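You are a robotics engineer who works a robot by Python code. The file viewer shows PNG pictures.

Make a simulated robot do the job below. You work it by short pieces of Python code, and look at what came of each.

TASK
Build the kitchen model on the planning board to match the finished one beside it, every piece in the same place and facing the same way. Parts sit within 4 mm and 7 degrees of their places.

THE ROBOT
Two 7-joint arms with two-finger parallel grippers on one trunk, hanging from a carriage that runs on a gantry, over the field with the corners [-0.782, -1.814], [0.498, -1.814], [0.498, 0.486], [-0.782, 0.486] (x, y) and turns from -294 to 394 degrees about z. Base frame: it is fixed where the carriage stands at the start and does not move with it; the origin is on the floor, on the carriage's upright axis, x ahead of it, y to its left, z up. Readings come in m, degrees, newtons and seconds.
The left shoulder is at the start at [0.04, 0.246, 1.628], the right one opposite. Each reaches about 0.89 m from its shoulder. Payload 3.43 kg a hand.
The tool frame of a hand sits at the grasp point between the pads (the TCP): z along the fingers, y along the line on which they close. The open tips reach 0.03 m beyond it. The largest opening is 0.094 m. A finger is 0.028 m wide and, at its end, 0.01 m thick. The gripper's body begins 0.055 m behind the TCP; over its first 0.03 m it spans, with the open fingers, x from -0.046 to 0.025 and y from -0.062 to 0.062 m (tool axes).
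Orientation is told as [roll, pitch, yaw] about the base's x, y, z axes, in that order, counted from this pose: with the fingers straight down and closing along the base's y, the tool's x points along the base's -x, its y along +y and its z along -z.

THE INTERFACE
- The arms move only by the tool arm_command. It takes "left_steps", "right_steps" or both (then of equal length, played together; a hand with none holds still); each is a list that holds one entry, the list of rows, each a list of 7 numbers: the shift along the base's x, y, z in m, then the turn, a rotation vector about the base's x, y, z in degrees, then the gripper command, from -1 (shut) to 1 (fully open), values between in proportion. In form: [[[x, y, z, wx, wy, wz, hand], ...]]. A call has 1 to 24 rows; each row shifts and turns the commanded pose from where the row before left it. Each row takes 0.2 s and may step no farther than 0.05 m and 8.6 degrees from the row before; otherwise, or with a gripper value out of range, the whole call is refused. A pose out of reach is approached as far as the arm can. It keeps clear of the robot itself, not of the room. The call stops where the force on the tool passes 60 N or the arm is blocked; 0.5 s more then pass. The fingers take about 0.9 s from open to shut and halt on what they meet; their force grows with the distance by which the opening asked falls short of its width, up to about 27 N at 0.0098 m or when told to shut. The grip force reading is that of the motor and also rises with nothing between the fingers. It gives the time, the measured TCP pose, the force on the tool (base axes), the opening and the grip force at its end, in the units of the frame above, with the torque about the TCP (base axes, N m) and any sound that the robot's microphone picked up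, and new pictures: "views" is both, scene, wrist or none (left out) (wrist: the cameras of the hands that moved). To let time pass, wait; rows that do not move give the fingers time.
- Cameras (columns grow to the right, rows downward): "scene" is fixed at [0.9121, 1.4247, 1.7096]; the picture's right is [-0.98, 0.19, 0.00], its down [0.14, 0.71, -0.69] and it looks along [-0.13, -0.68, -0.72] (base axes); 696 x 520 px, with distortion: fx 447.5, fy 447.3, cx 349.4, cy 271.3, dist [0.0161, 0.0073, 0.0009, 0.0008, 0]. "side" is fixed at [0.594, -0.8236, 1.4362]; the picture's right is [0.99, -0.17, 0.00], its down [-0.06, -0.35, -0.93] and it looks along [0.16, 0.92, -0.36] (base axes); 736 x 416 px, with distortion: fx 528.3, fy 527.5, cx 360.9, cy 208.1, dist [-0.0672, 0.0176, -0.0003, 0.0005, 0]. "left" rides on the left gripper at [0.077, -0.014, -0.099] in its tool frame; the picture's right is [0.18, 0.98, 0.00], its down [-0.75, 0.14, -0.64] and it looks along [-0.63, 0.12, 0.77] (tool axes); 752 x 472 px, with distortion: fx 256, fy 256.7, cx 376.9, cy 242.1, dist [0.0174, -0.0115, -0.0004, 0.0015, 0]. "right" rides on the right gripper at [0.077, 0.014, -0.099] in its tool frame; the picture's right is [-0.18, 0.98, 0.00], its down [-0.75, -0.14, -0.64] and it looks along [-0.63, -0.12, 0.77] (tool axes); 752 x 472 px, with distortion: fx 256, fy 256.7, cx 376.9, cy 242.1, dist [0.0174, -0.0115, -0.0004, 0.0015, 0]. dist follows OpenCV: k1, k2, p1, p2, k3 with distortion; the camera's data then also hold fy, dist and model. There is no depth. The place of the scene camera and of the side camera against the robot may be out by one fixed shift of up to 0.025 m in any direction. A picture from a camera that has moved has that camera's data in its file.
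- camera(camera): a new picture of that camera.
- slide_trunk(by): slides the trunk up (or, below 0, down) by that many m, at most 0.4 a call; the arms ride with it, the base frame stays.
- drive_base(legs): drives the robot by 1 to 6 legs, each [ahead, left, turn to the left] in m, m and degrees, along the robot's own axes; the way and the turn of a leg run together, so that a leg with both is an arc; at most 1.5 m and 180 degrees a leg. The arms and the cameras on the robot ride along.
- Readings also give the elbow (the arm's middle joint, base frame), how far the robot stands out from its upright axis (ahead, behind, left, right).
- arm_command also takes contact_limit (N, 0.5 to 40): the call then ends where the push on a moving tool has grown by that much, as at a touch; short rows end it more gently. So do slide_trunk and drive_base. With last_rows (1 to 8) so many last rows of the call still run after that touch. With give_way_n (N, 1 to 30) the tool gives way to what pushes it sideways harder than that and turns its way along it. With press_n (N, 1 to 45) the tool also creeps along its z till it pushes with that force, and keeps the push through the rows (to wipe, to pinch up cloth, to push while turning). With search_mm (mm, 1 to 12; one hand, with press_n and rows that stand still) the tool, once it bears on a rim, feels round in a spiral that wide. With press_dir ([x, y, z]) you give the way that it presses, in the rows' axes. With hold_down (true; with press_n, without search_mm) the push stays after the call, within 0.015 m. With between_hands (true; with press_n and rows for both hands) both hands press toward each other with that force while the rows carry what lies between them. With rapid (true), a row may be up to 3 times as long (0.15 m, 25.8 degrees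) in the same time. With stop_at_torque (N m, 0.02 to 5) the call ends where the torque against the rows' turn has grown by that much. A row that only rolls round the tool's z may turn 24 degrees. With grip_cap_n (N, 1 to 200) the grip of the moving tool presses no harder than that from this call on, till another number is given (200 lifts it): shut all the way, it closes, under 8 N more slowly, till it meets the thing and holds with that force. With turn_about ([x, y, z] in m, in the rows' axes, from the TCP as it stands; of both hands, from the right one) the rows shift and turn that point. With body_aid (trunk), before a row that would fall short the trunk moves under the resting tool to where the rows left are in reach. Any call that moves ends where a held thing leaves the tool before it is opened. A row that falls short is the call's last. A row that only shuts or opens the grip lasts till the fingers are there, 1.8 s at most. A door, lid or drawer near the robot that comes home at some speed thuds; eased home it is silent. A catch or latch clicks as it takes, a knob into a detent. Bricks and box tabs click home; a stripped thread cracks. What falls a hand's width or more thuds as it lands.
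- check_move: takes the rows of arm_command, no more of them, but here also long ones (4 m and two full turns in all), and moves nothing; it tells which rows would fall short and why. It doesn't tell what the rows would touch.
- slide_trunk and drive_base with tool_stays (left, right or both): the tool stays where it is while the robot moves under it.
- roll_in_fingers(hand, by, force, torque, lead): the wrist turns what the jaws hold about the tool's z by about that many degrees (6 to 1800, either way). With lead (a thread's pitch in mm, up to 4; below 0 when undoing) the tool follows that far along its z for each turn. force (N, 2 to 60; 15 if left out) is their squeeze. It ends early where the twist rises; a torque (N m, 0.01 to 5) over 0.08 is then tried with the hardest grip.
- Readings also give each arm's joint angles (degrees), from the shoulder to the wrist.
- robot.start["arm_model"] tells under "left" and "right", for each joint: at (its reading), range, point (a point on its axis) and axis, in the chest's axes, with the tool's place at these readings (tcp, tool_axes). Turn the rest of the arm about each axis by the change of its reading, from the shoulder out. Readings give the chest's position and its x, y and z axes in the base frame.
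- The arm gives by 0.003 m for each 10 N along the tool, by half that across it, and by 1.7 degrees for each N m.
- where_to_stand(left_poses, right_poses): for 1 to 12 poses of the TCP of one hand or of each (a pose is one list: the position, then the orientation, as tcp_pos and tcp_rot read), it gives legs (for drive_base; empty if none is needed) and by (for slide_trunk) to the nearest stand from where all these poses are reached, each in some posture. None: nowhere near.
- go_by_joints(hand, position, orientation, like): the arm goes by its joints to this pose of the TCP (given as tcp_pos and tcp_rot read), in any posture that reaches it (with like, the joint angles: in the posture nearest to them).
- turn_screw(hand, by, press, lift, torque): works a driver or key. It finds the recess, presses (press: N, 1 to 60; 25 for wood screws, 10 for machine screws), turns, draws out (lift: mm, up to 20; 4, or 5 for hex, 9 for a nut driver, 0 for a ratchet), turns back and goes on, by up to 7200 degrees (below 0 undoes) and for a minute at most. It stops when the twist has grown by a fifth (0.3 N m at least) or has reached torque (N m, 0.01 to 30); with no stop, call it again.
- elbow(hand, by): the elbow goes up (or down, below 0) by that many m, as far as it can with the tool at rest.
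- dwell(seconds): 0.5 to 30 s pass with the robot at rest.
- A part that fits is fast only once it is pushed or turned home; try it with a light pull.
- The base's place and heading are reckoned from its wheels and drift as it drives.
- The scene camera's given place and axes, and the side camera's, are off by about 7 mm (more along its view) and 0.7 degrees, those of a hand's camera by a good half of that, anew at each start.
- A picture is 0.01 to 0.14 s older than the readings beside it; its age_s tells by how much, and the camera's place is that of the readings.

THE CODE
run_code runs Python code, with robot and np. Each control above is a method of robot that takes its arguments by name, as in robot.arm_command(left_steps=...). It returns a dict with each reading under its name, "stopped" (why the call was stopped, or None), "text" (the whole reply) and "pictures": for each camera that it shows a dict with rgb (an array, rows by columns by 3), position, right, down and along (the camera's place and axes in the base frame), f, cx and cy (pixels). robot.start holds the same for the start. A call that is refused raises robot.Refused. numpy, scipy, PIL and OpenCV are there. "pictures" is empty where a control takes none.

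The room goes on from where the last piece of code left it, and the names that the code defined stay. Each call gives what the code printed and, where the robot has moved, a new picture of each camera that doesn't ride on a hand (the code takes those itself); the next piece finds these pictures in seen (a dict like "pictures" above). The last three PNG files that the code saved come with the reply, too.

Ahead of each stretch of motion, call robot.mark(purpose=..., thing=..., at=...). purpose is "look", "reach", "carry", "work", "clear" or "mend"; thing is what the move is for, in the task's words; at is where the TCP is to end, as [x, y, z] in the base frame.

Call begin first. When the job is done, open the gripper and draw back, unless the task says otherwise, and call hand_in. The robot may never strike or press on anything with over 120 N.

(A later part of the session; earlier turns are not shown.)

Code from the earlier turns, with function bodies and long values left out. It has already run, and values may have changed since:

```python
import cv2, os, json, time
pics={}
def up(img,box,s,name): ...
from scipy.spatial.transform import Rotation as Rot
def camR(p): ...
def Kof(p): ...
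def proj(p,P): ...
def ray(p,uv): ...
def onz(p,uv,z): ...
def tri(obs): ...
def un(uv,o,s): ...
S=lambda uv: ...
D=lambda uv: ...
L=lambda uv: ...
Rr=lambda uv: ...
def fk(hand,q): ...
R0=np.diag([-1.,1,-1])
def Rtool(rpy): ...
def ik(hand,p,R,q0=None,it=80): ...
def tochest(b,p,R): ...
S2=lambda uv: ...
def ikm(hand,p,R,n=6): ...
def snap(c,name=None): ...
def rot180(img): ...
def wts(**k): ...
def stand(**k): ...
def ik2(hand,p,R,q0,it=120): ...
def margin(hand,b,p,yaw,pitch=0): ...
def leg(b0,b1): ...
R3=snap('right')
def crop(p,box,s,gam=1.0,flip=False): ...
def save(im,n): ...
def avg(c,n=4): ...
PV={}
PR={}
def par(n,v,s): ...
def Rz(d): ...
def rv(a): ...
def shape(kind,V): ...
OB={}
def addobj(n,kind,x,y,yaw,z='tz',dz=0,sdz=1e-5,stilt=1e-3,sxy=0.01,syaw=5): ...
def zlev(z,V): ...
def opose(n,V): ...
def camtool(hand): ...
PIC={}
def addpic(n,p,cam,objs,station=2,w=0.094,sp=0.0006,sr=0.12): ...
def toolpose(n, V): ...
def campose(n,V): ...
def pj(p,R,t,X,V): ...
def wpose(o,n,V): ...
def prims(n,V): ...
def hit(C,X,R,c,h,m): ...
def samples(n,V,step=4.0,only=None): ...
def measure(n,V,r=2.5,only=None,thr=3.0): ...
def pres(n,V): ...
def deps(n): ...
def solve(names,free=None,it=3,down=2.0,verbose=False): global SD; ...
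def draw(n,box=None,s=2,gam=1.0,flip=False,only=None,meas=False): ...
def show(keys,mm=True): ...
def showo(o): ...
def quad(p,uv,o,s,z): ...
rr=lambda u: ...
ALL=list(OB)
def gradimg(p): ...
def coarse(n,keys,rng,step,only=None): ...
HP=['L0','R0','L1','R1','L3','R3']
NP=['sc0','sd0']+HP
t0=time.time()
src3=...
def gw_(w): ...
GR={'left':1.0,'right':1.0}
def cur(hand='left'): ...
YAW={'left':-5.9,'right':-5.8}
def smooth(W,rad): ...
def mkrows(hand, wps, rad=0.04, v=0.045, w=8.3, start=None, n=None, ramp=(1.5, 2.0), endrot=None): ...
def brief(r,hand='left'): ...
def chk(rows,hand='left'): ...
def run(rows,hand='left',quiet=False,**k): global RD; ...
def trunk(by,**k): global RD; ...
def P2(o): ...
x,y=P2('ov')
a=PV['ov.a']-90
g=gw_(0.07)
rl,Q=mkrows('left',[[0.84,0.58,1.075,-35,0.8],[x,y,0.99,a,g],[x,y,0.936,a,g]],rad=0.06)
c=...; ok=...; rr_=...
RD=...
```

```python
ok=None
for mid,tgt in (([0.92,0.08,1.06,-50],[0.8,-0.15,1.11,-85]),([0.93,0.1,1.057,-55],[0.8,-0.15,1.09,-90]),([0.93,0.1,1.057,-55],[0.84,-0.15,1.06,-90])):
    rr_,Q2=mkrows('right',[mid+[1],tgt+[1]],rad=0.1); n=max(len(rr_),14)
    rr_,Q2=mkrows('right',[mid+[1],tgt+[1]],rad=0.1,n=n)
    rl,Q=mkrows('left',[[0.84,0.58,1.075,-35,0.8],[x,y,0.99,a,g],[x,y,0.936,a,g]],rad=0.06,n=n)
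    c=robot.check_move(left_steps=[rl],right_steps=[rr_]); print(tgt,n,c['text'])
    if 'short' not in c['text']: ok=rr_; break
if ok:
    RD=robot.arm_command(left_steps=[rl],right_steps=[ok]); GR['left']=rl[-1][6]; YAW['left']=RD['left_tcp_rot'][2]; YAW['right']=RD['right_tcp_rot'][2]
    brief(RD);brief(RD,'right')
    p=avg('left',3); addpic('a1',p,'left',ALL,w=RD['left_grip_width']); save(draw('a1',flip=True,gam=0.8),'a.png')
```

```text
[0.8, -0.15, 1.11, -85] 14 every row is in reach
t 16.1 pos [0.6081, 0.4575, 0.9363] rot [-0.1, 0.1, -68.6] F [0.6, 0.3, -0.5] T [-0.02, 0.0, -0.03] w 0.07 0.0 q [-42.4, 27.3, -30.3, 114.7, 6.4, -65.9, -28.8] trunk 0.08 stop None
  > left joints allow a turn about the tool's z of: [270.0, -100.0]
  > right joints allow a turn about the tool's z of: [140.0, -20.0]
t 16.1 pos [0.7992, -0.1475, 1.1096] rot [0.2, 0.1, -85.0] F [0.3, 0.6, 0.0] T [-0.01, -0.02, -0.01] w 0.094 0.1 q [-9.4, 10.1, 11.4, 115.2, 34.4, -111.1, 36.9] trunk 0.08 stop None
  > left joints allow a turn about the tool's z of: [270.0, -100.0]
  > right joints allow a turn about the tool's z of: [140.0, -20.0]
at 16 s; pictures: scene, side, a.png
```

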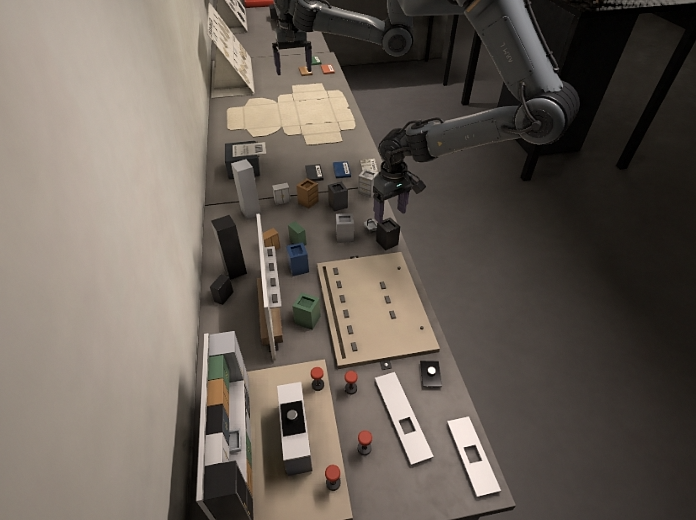

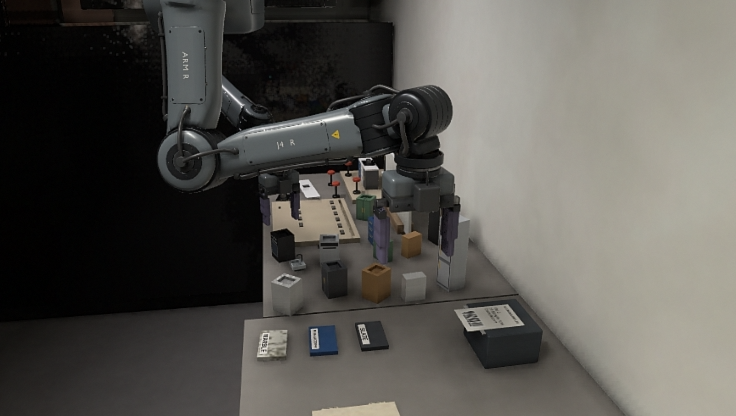

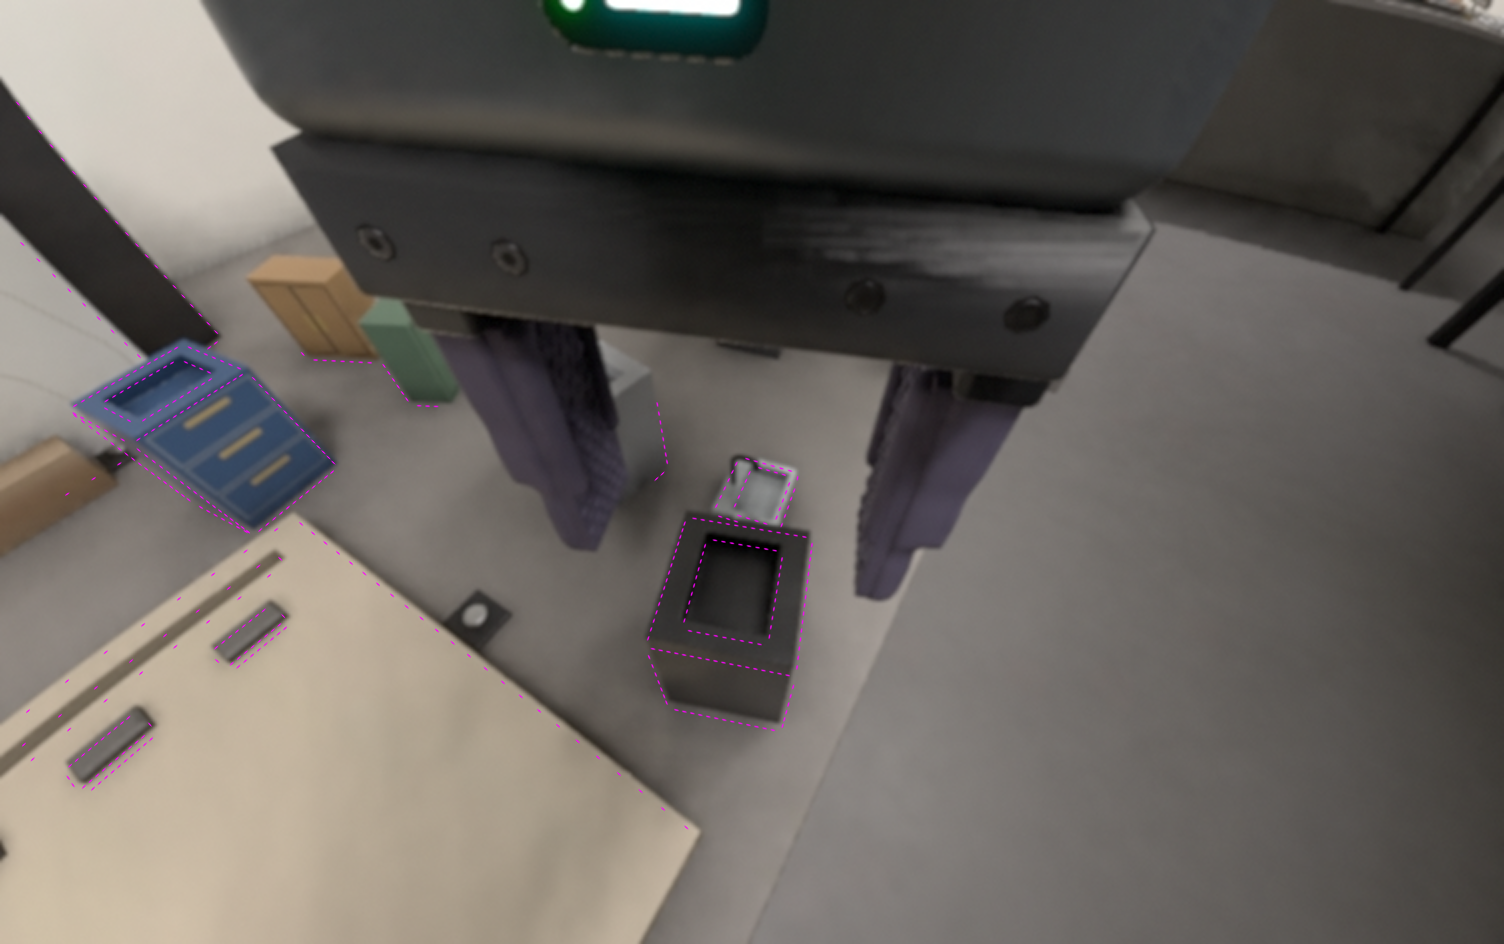

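```python
src4=r'''
def loose(n,sp,sr):
    for k in 'xyz': PR[f'{n}.t{k}']=(0,sp); PR[f'{n}.r{k}']=(0,sr)
def lock(n,only=None,co=True):
    if co:
        b=coarse(n,[f'{n}.t{k}' for k in 'xyz'],[.006]*3,[.001]*3,only=only)
    loose(n,.004,.4)
    for r_ in(3,2,1.5):
        measure(n,PV,r_,only=only); solve([n],free=lambda k:k.startswith(n+'.'))
    loose(n,.0006,.12)
def ba(names=None,re=(),it=4):
    names=names or list(PIC)
    solve(names,it=it)
    if re:
        for n in re: measure(n,PV,1.5)
        solve(names,it=it)
def camshow(n): show([k for k in PV if k.startswith(n+'.')])
'''
exec(src4)
PR['wall.z']=(0.004,0.004)
lock('a1'); camshow('a1')
t0=time.time(); ba(re=['a1']); print(time.time()-t0)
for n in('a1','left','L3'): camshow(n)
showo('board');showo('ov');showo('wall');show(['tz','H','D','W','sd','sw','sh','sld','slx','bt'])
save(draw('a1',(380,60,752,330),4,flip=True,gam=0.8),'a.png')
save(crop(PIC['a1'],(590,60,740,200),9)[::-1,::-1],'b.png')
# fingertips against the model
def tipdraw(n,box,s):
    p=PIC[n]; im=np.ascontiguousarray(crop(p,box,s,0.7)); Rc,C=campose(n,PV); Rt,t=toolpose(n,PV); w=p['w']/2
    f=lambda uv:tuple(np.round(((uv-box[:2]+0.5)*s-0.5)*16).astype(int))
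    for sg in(1,-1):
        X=np.array([[.014,sg*w,0],[.014,sg*w,.03],[-.014,sg*w,.03],[-.014,sg*w,0],[-.014,sg*w,.03],[.014,sg*w,.03],[.014,sg*(w+.01),.03],[.014,sg*(w+.01),0.01]])
        uv=pj(p,Rc,C,X@Rt.T+t,PV)
        for a_,b_ in zip(uv[:-1],uv[1:]): cv2.line(im,f(a_),f(b_),(255,255,0),1,cv2.LINE_AA,4)
    return im[::-1,::-1].copy()
save(tipdraw('L3',(230,150,540,300),5),'c.png')
```

```text
a1.tx=-1.93±0.07 a1.rx=-0.30±0.05 a1.ty=2.72±0.16 a1.ry=0.08±0.04 a1.tz=-0.07±0.22 a1.rz=-0.07±0.02
1.3744568824768066
a1.tx=-0.10±0.58 a1.rx=-0.08±0.08 a1.ty=0.09±0.59 a1.ry=0.06±0.07 a1.tz=-0.07±0.47 a1.rz=-0.03±0.08
left.tx=0.78±1.06 left.rx=0.13±0.07 left.ty=-0.41±1.10 left.ry=0.82±0.12 left.tz=-1.37±2.08 left.rz=0.38±0.13 left.f=0.01±1.40
L3.tx=0.10±0.53 L3.rx=-0.03±0.08 L3.ty=0.14±0.53 L3.ry=-0.05±0.08 L3.tz=-0.26±0.44 L3.rz=-0.03±0.07
board.x=783.18±0.91 board.y=687.51±0.89 board.a=0.29±0.15
ov.x=610.18±1.24 ov.y=455.65±1.13 ov.a=21.26±0.24
wall.x=973.27±1.13 wall.y=658.47±1.22 wall.z=4.66±0.77 wall.a=0.25±0.15 wall.rx=-0.12±0.17 wall.ry=-1.82±0.07
tz=802.75±2.24 H=71.10±0.20 D=47.80±0.14 W=49.64±0.14 sd=11.82±0.25 sw=23.81±0.35 sh=3.67±0.25 sld=8.87±0.16 slx=28.97±0.21 bt=15.56±0.17
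at 16 s; pictures: a.png, b.png, c.png
```

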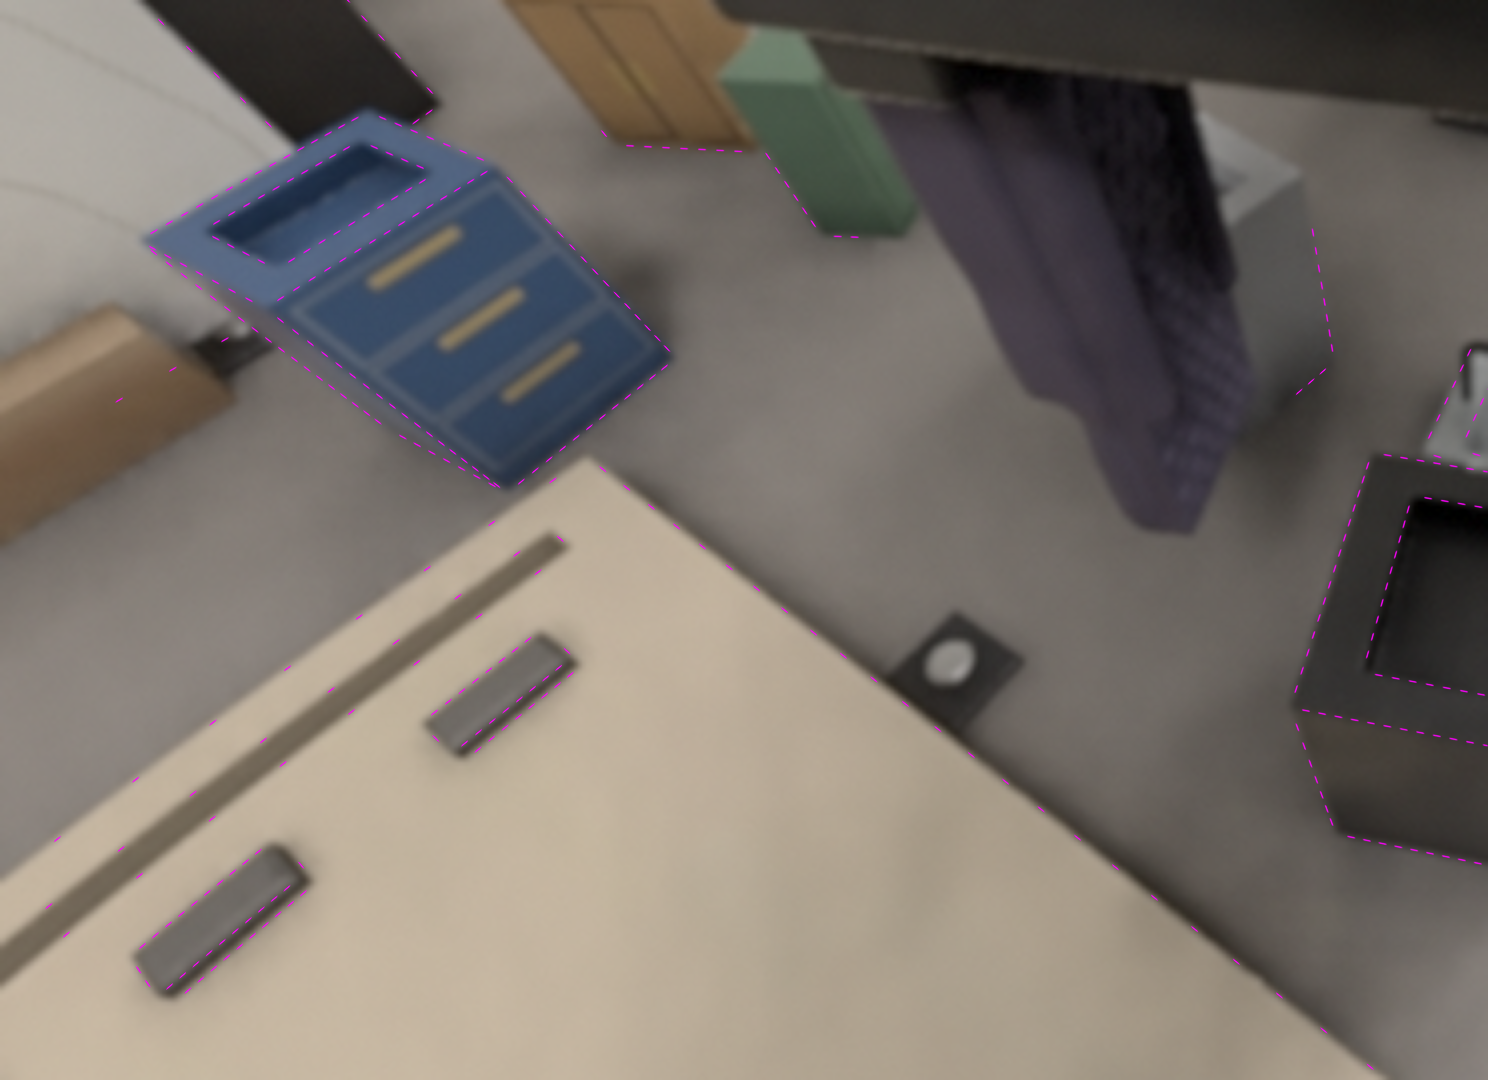

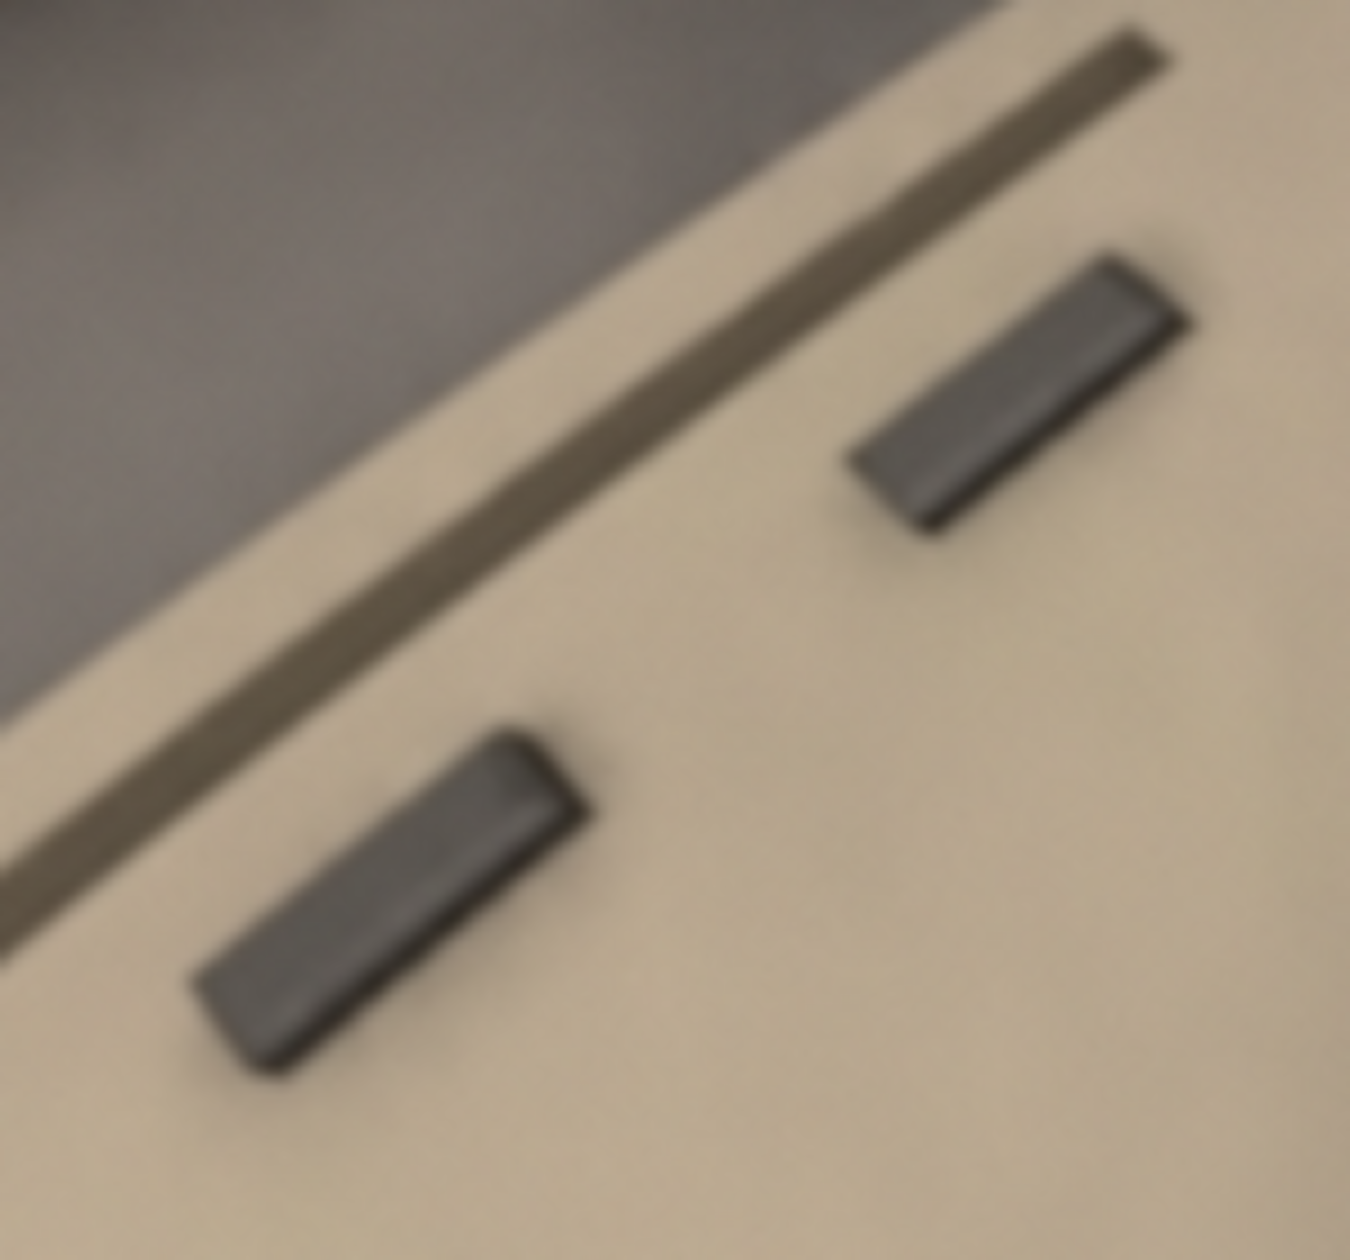

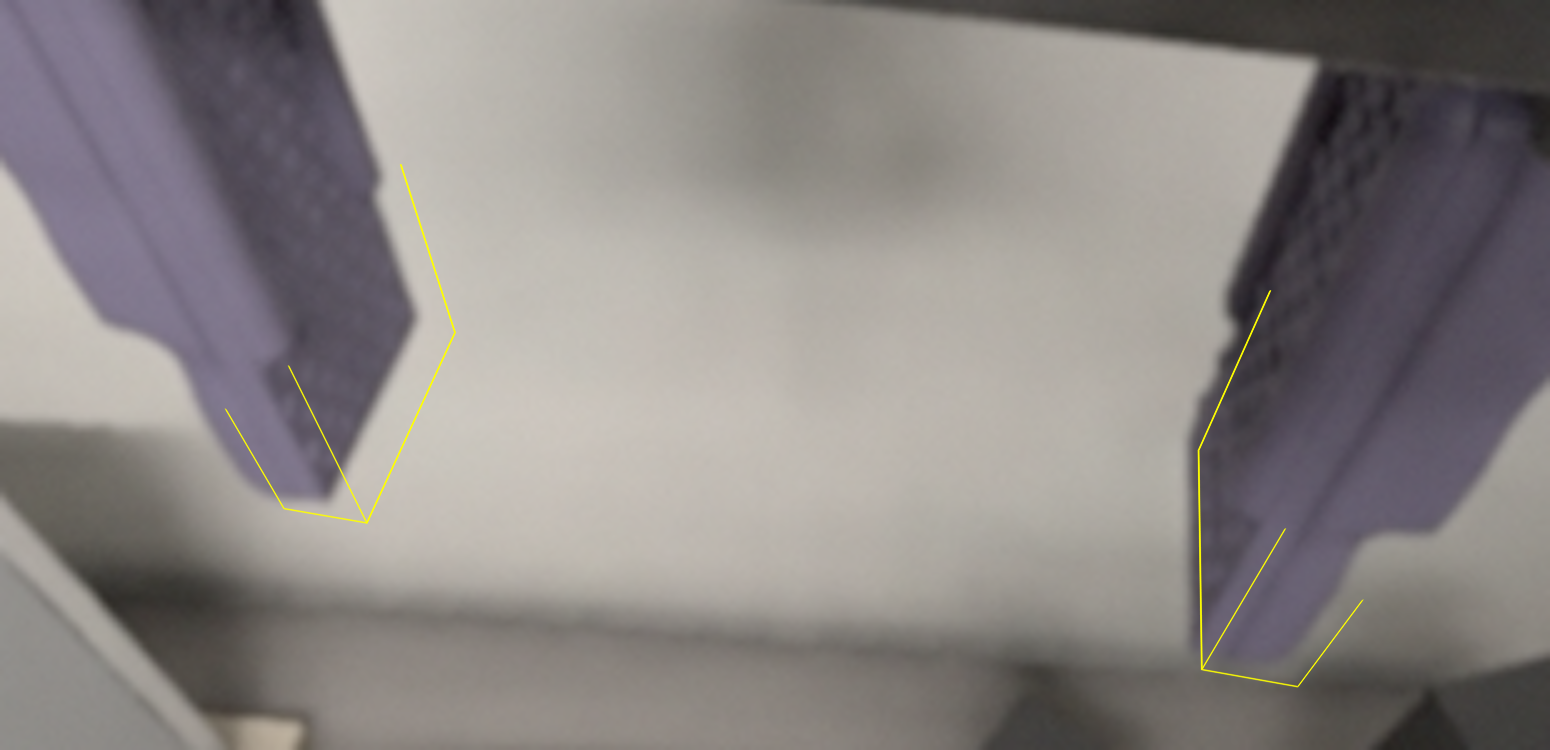

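```python
save(tipdraw('a1',(230,150,540,300),5),'a.png')
def unf(uv,box,s):
    W_=(box[2]-box[0])*s; H_=(box[3]-box[1])*s
    return un((W_-1-uv[0],H_-1-uv[1]),box[:2],s)
def toolray(n,uv):
    p=PIC[n]; Rc,C=campose(n,PV); Rt,t=toolpose(n,PV)
    q=dict(p); q['right'],q['down'],q['along']=Rc; q['position']=C
    return Rt.T@(C-t),Rt.T@ray(q,uv)[0]
bx=(230,150,540,300)
for nm,uv in(('Lnear',(330,497)),('Lfar',(416,318)),('Rnear',(1195,655)),('Rfar',(1190,435))):
    o,d=toolray('L3',unf(uv,bx,5))
    print(nm,[o+d*(z-o[2])/d[2] for z in(0.024,0.027,0.03)])
```

```text
Lnear [array([0.0147, 0.0493, 0.024 ]), array([0.0132, 0.0509, 0.027 ]), array([0.0116, 0.0524, 0.03  ])]
Lfar [array([-0.011 ,  0.0496,  0.024 ]), array([-0.0131,  0.0511,  0.027 ]), array([-0.0152,  0.0527,  0.03  ])]
Rnear [array([ 0.0155, -0.0449,  0.024 ]), array([ 0.014 , -0.0456,  0.027 ]), array([ 0.0125, -0.0464,  0.03  ])]
Rfar [array([-0.0117, -0.0446,  0.024 ]), array([-0.0138, -0.0453,  0.027 ]), array([-0.016 , -0.0461,  0.03  ])]
at 16 s; pictures: a.png
```

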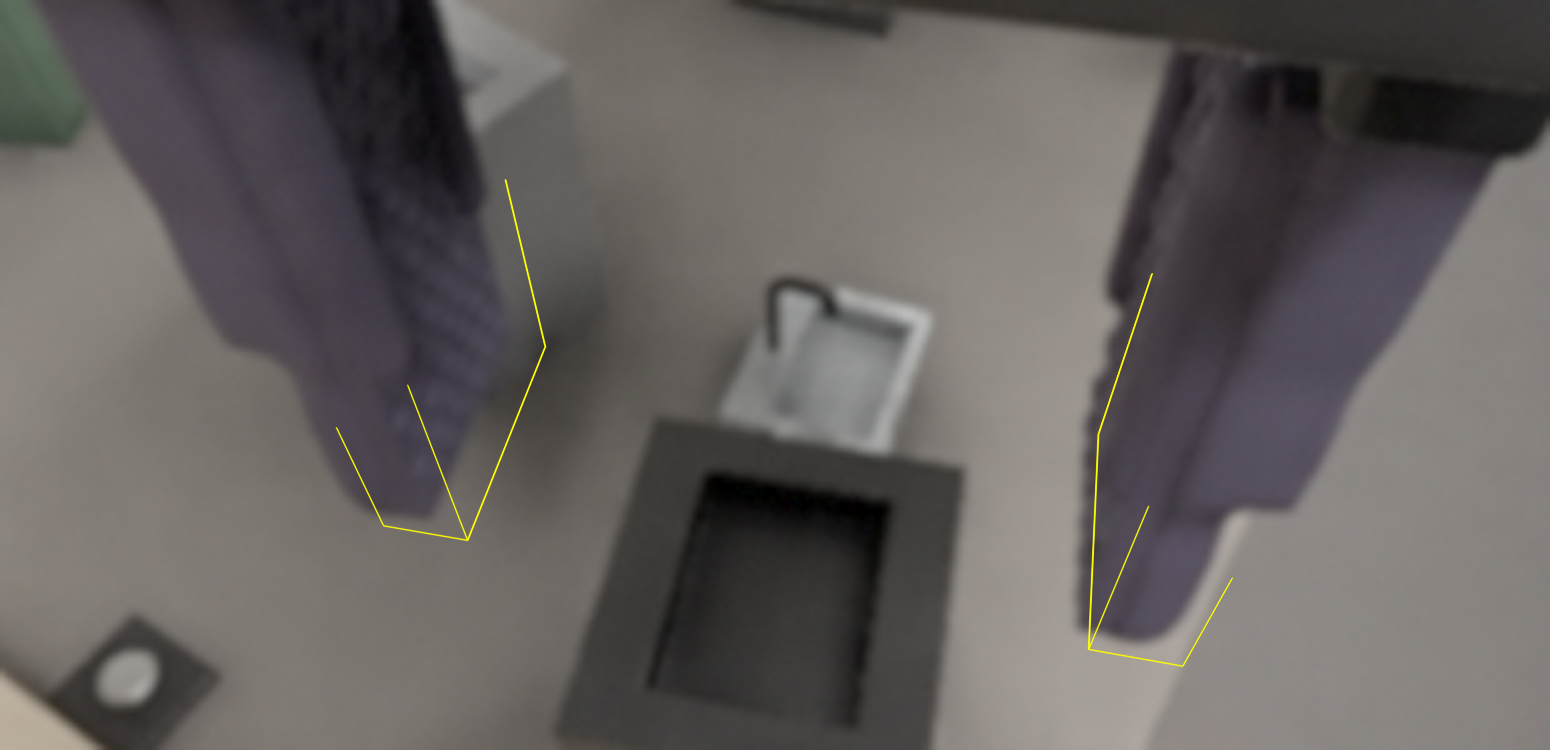

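```python
PR['left.ty']=(-0.0031,0.0004);PR['left.tz']=(0.0014,0.0006);PR['left.tx']=(0.0008,0.0006)
for k,v in(('D',.048),('W',.0497),('pitch',.051)): PR[k]=(v,0.0004)
ba();ba(re=['a1'])
for n in('a1','left','L3'): camshow(n)
showo('board');showo('ov');show(['tz','H','D','W','sd','sw','sh','sld','slx','bt','pitch'])
src5=r'''
def slot(u,v,dz=0):
    R,t=opose('board',PV); return R@np.array([u,v,dz])+t
def est(n):
    Rt,t=toolpose(n,PV); return t,Rot.from_matrix(Rt@R0)
def hold(o,kind,yaw,z,x=0,y=0,sxy=0.002,sz=0.0015,st=1.0,sa=0.6):
    addobj(o,kind,x,y,yaw,z=None,dz=z,sdz=sz,stilt=st,sxy=sxy,syaw=sa); OB[o]['held']=True
def hold_from(o,h,n,tp,**k):
    # seed the held pose from where the piece lay and where the hand closed
    R,t=opose(o,PV); p,Rh=tp; Rh=Rh.as_matrix(); l=Rh.T@(t-p); a=Rot.from_matrix(Rh.T@R).as_euler('ZYX',degrees=True)[0]
    a=90*np.round(a/90); hold(h,OB[o]['kind'],a,l[2],x=l[0],y=0,**k)
'''
exec(src5)
TABLE=[o for o in ALL]
x,y=P2('ov'); a=PV['ov.a']-90; zg=PV['tz']+PV['H']+0.002
rows,Q=mkrows('left',[[x,y,zg+0.03,a,GR['left']],[x,y,zg,a,GR['left']]],start=est('a1'),v=0.025)
rows+=[[0,0,0,0,0,0,-1]]
print(len(rows),chk(rows)['text'])
robot.mark(purpose='reach',thing='oven unit',at=[x,y,zg])
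run(rows)
p=avg('left',2); save(crop(p,(0,0,752,472),2,0.7)[::-1,::-1],'a.png')
```

```text
a1.tx=0.34±0.53 a1.rx=-0.10±0.08 a1.ty=-0.09±0.56 a1.ry=0.06±0.07 a1.tz=-0.24±0.44 a1.rz=-0.05±0.08
left.tx=0.86±0.53 left.rx=0.13±0.07 left.ty=-2.83±0.38 left.ry=0.92±0.10 left.tz=1.24±0.59 left.rz=0.23±0.10 left.f=-0.30±1.37
L3.tx=-0.17±0.50 L3.rx=-0.03±0.08 L3.ty=0.29±0.52 L3.ry=-0.03±0.08 L3.tz=-0.16±0.44 L3.rz=-0.04±0.07
board.x=782.49±0.62 board.y=686.03±0.58 board.a=0.09±0.12
ov.x=608.21±0.71 ov.y=454.45±0.74 ov.a=21.06±0.22
tz=799.69±0.98 H=71.21±0.17 D=47.88±0.12 W=49.72±0.12 sd=11.74±0.18 sw=23.98±0.33 sh=3.50±0.19 sld=8.89±0.16 slx=28.83±0.17 bt=15.60±0.16 pitch=51.05±0.12
6 every row is in reach
t 18.7 pos [0.61, 0.4554, 0.8723] rot [0.3, 0.0, -69.1] F [0.0, -0.3, 0.0] T [-0.01, -0.04, -0.02] w 0.0518 27.2 q [-36.9, 23.7, -31.6, 101.0, 4.9, -57.9, -28.8] trunk 0.08 stop None
  > left joints allow a turn about the tool's z of: [260.0, -80.0]
at 19 s; pictures: scene, side, a.png
```

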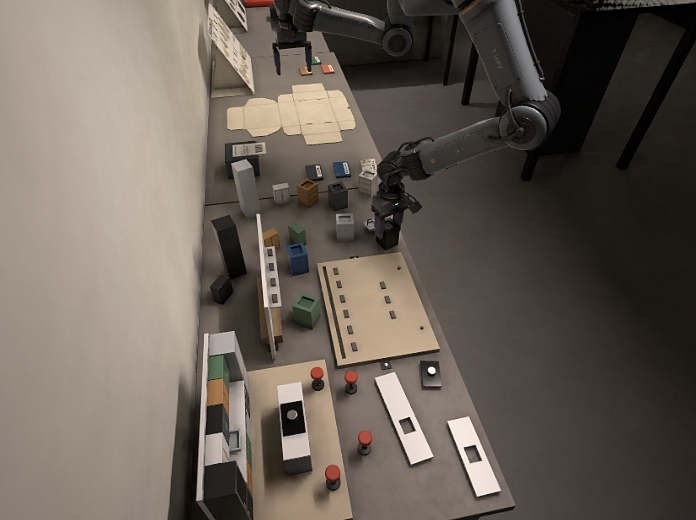

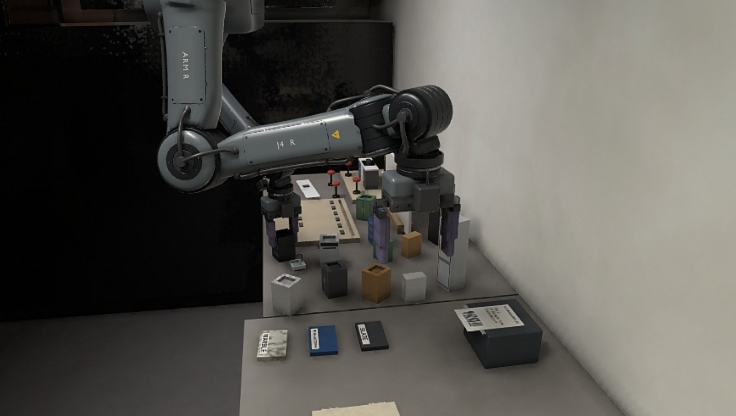

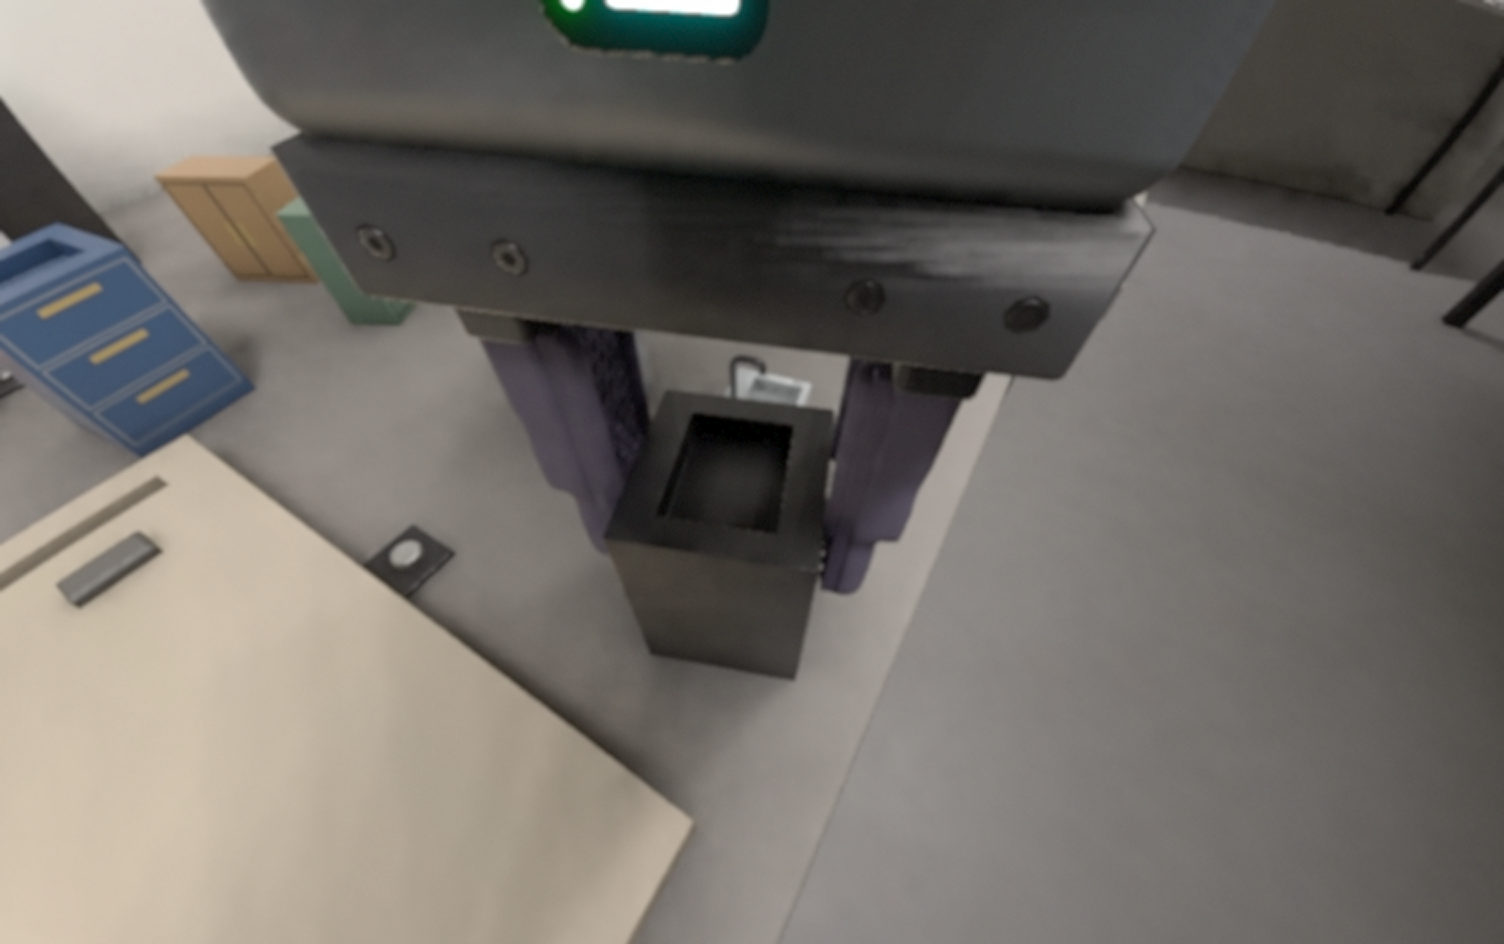

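```python
TABLE.remove('ov')
addpic('g1',p,'left',TABLE,w=RD['left_grip_width']); lock('g1'); ba()
hold_from('ovH','ovH','g1',est('g1')) if False else None
hold_from('ov','ovH','g1',est('g1'),st=3,sa=2,sxy=0.003)
PIC['g1']['objs'].append('ovH')
def fitheld(n,h,rs=(4,3,2,1.5),co=True):
    if co: coarse(n,[h+'.x',h+'.y',h+'.z'],[.004]*3,[.001]*3,only=[h])
    for r_ in rs:
        measure(n,PV,r_,only=[h],thr=1.5); solve([n],free=lambda k:k.startswith(h+'.'),down=1.5)
    showo(h)
fitheld('g1','ovH')
camshow('g1')
save(draw('g1',(300,110,480,300),7,flip=True,gam=0.55,meas=False),'a.png')
```

```text
ovH.x=0.02±0.09 ovH.y=-1.15±0.14 ovH.z=-72.08±0.11 ovH.a=89.83±0.15 ovH.rx=-1.21±0.12 ovH.ry=0.28±0.08
g1.tx=0.19 g1.rx=-0.06 g1.ty=-0.44 g1.ry=0.06 g1.tz=-0.40 g1.rz=-0.04
at 19 s; pictures: a.png
```

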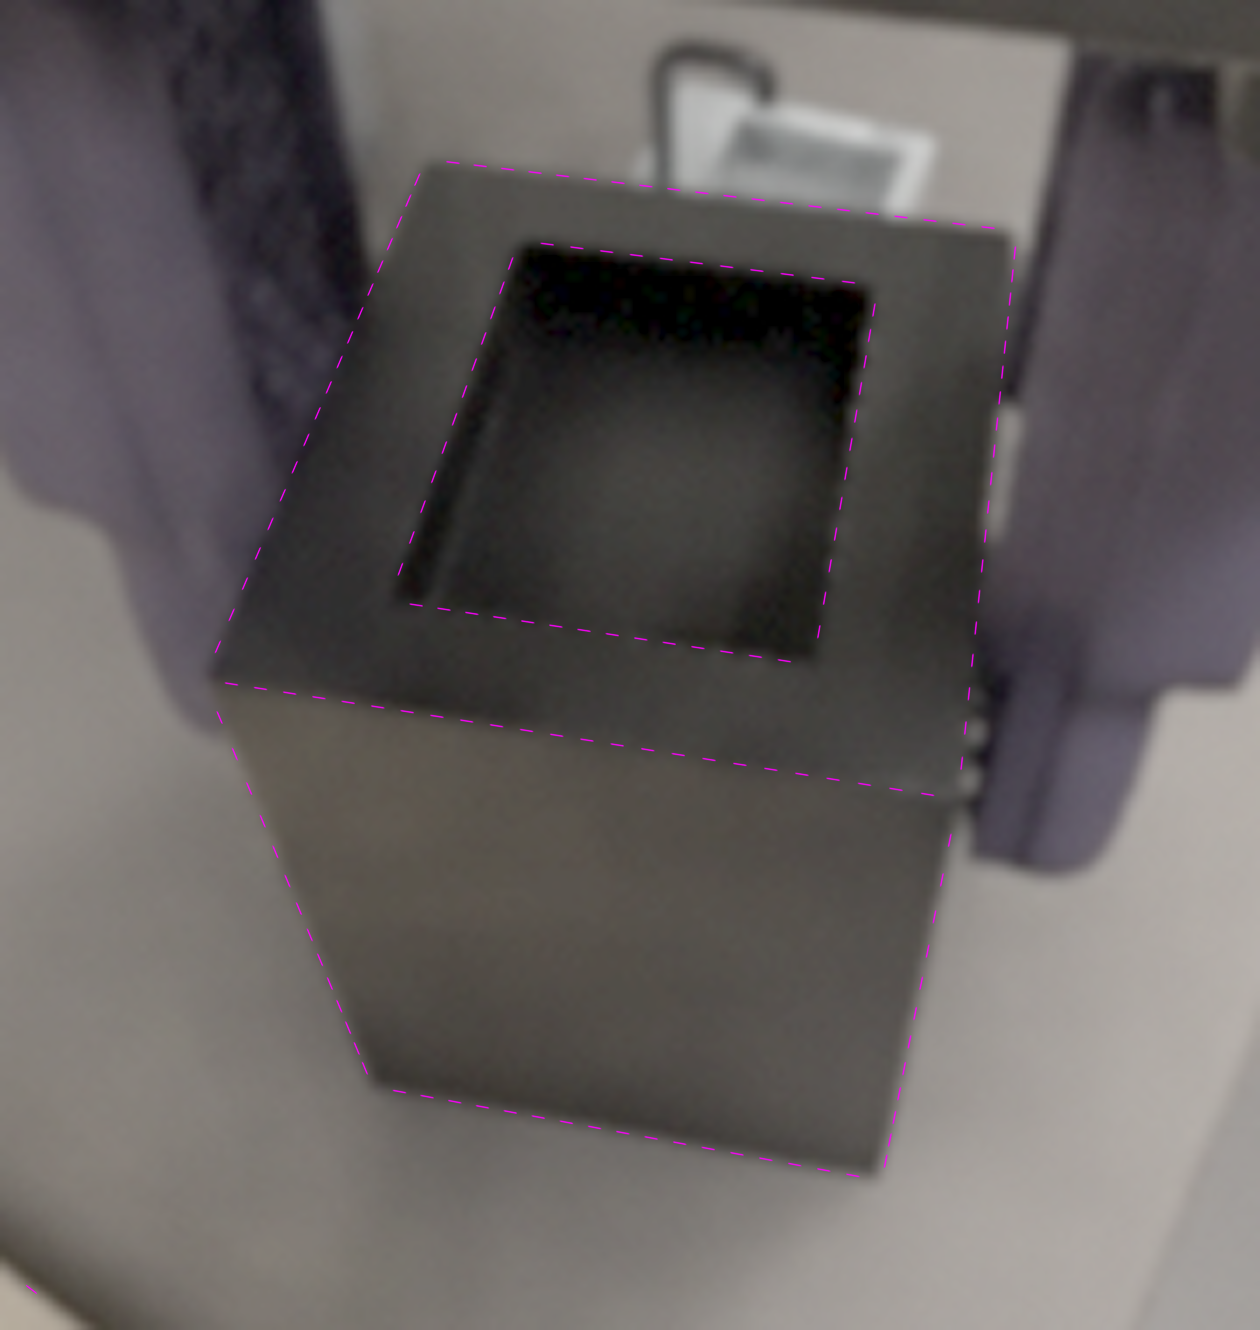

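```python
bx=(300,110,480,300)
for nm,uv in(('Rnear',(973,858)),):
    o,d=toolray('g1',unf(uv,bx,7)); print(nm,o+d*(0.03-o[2])/d[2])
bx=(230,150,540,300)
for n,nm,uv in(('L3','Lnear',(330,497)),('L3','Rnear',(1195,655)),('a1','Lnear',(433,513)),('a1','Rnear',(1080,630))):
    o,d=toolray(n,unf(uv,bx,5)); print(n,nm,o+d*(0.03-o[2])/d[2])
p2=avg('left',4)
save(crop(p2,(300,150,480,300),8,0.45)[::-1,::-1],'a.png')
save(crop(pics['left'],(355,140,415,215),14,0.45)[::-1,::-1],'b.png')
save(crop(pics['right'],(670,90,752,180),12,0.45)[::-1,::-1],'c.png')
```

```text
Rnear [ 0.0132 -0.0272  0.03  ]
L3 Lnear [0.0128 0.0484 0.03  ]
L3 Rnear [ 0.0141 -0.0483  0.03  ]
a1 Lnear [0.0126 0.0363 0.03  ]
a1 Rnear [ 0.0135 -0.0363  0.03  ]
at 19 s; pictures: a.png, b.png, c.png
```

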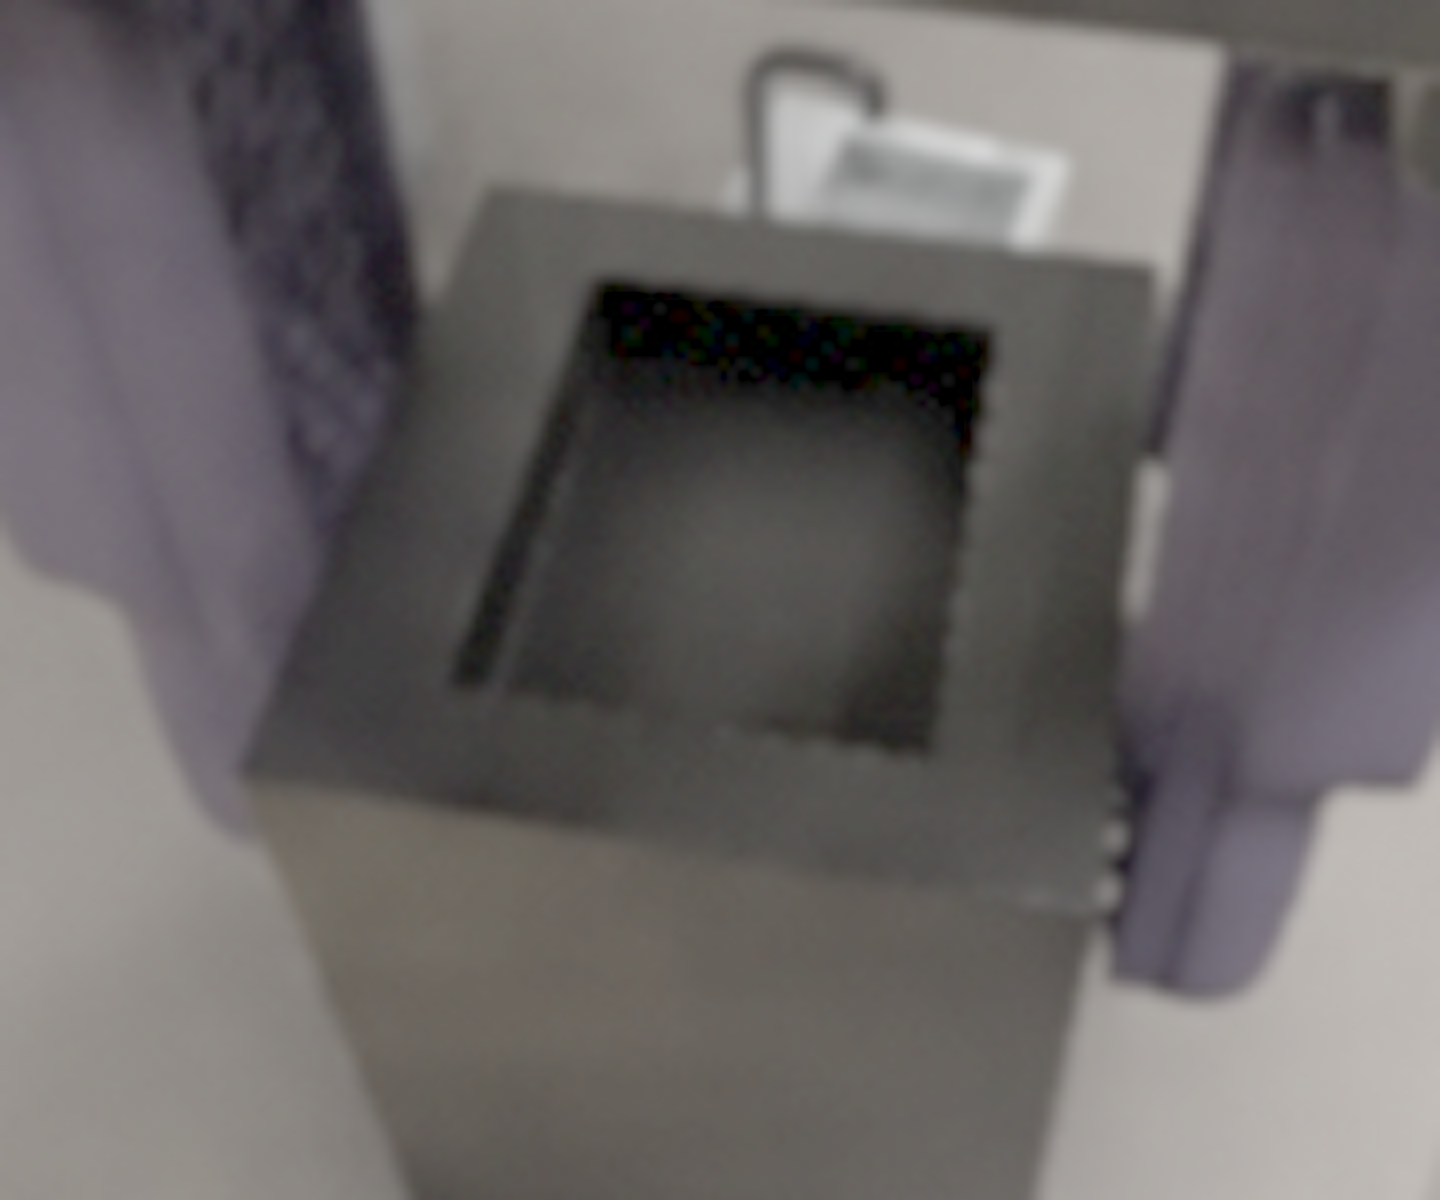

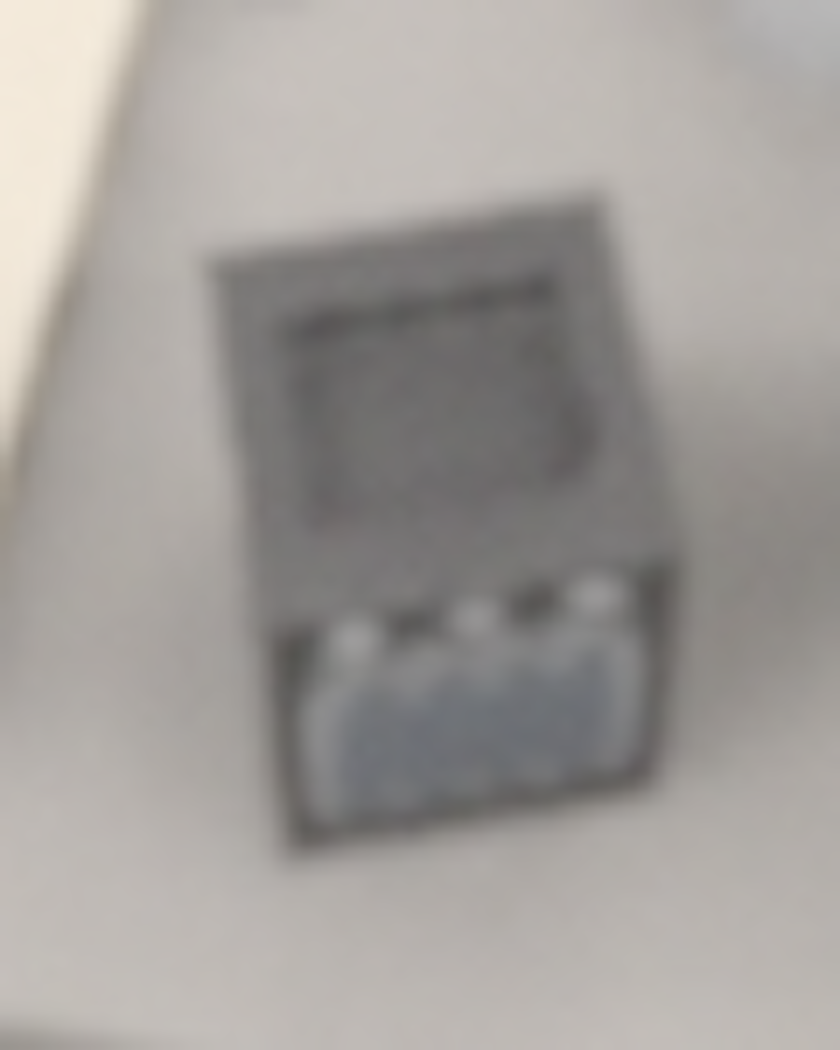

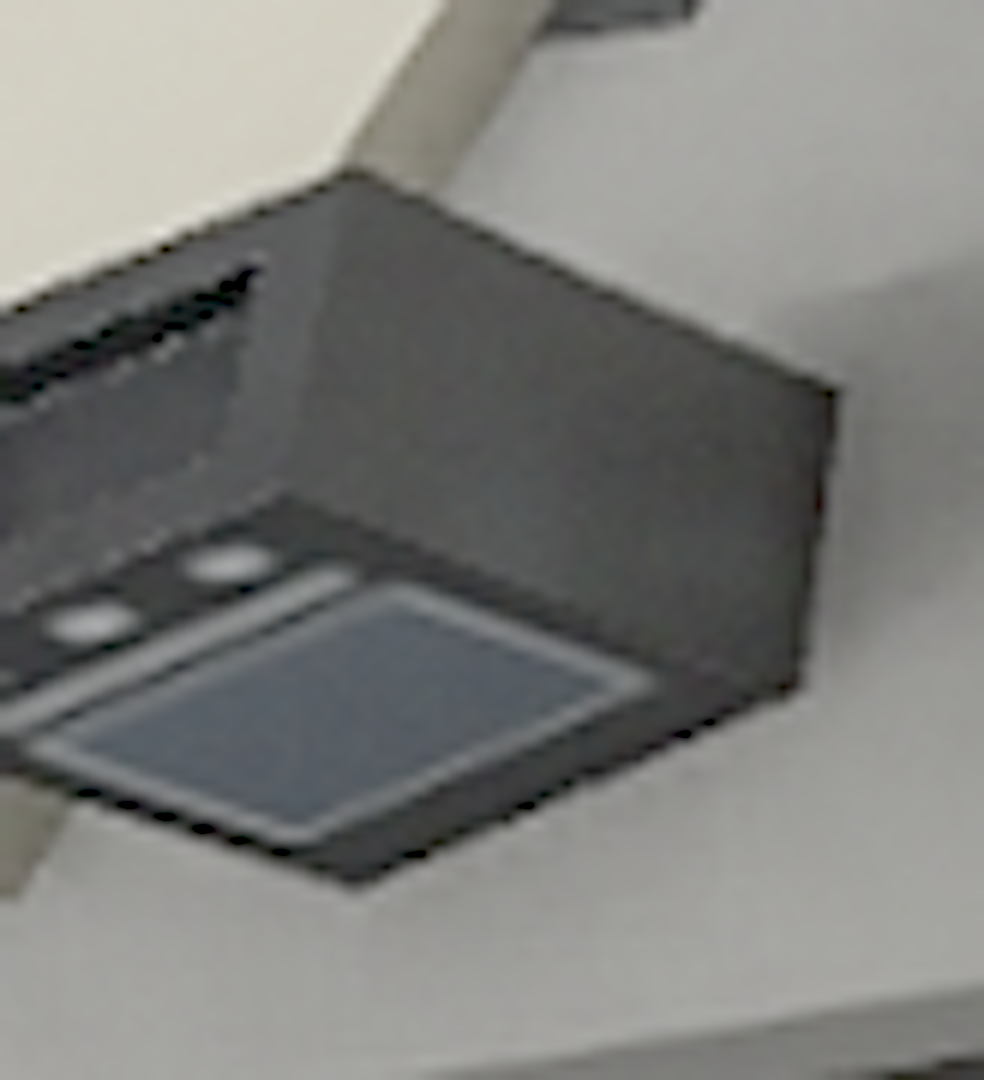

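```python
q=dict(R3); 
save(crop(q,(190,150,330,330),7,0.5)[::-1,::-1],'a.png')
save(crop(q,(455,150,600,310),7,0.5)[::-1,::-1],'b.png')
save(crop(avg('right',4),(180,140,620,330),3,0.5)[::-1,::-1],'c.png')
```

```text
at 19 s; pictures: a.png, b.png, c.png
```

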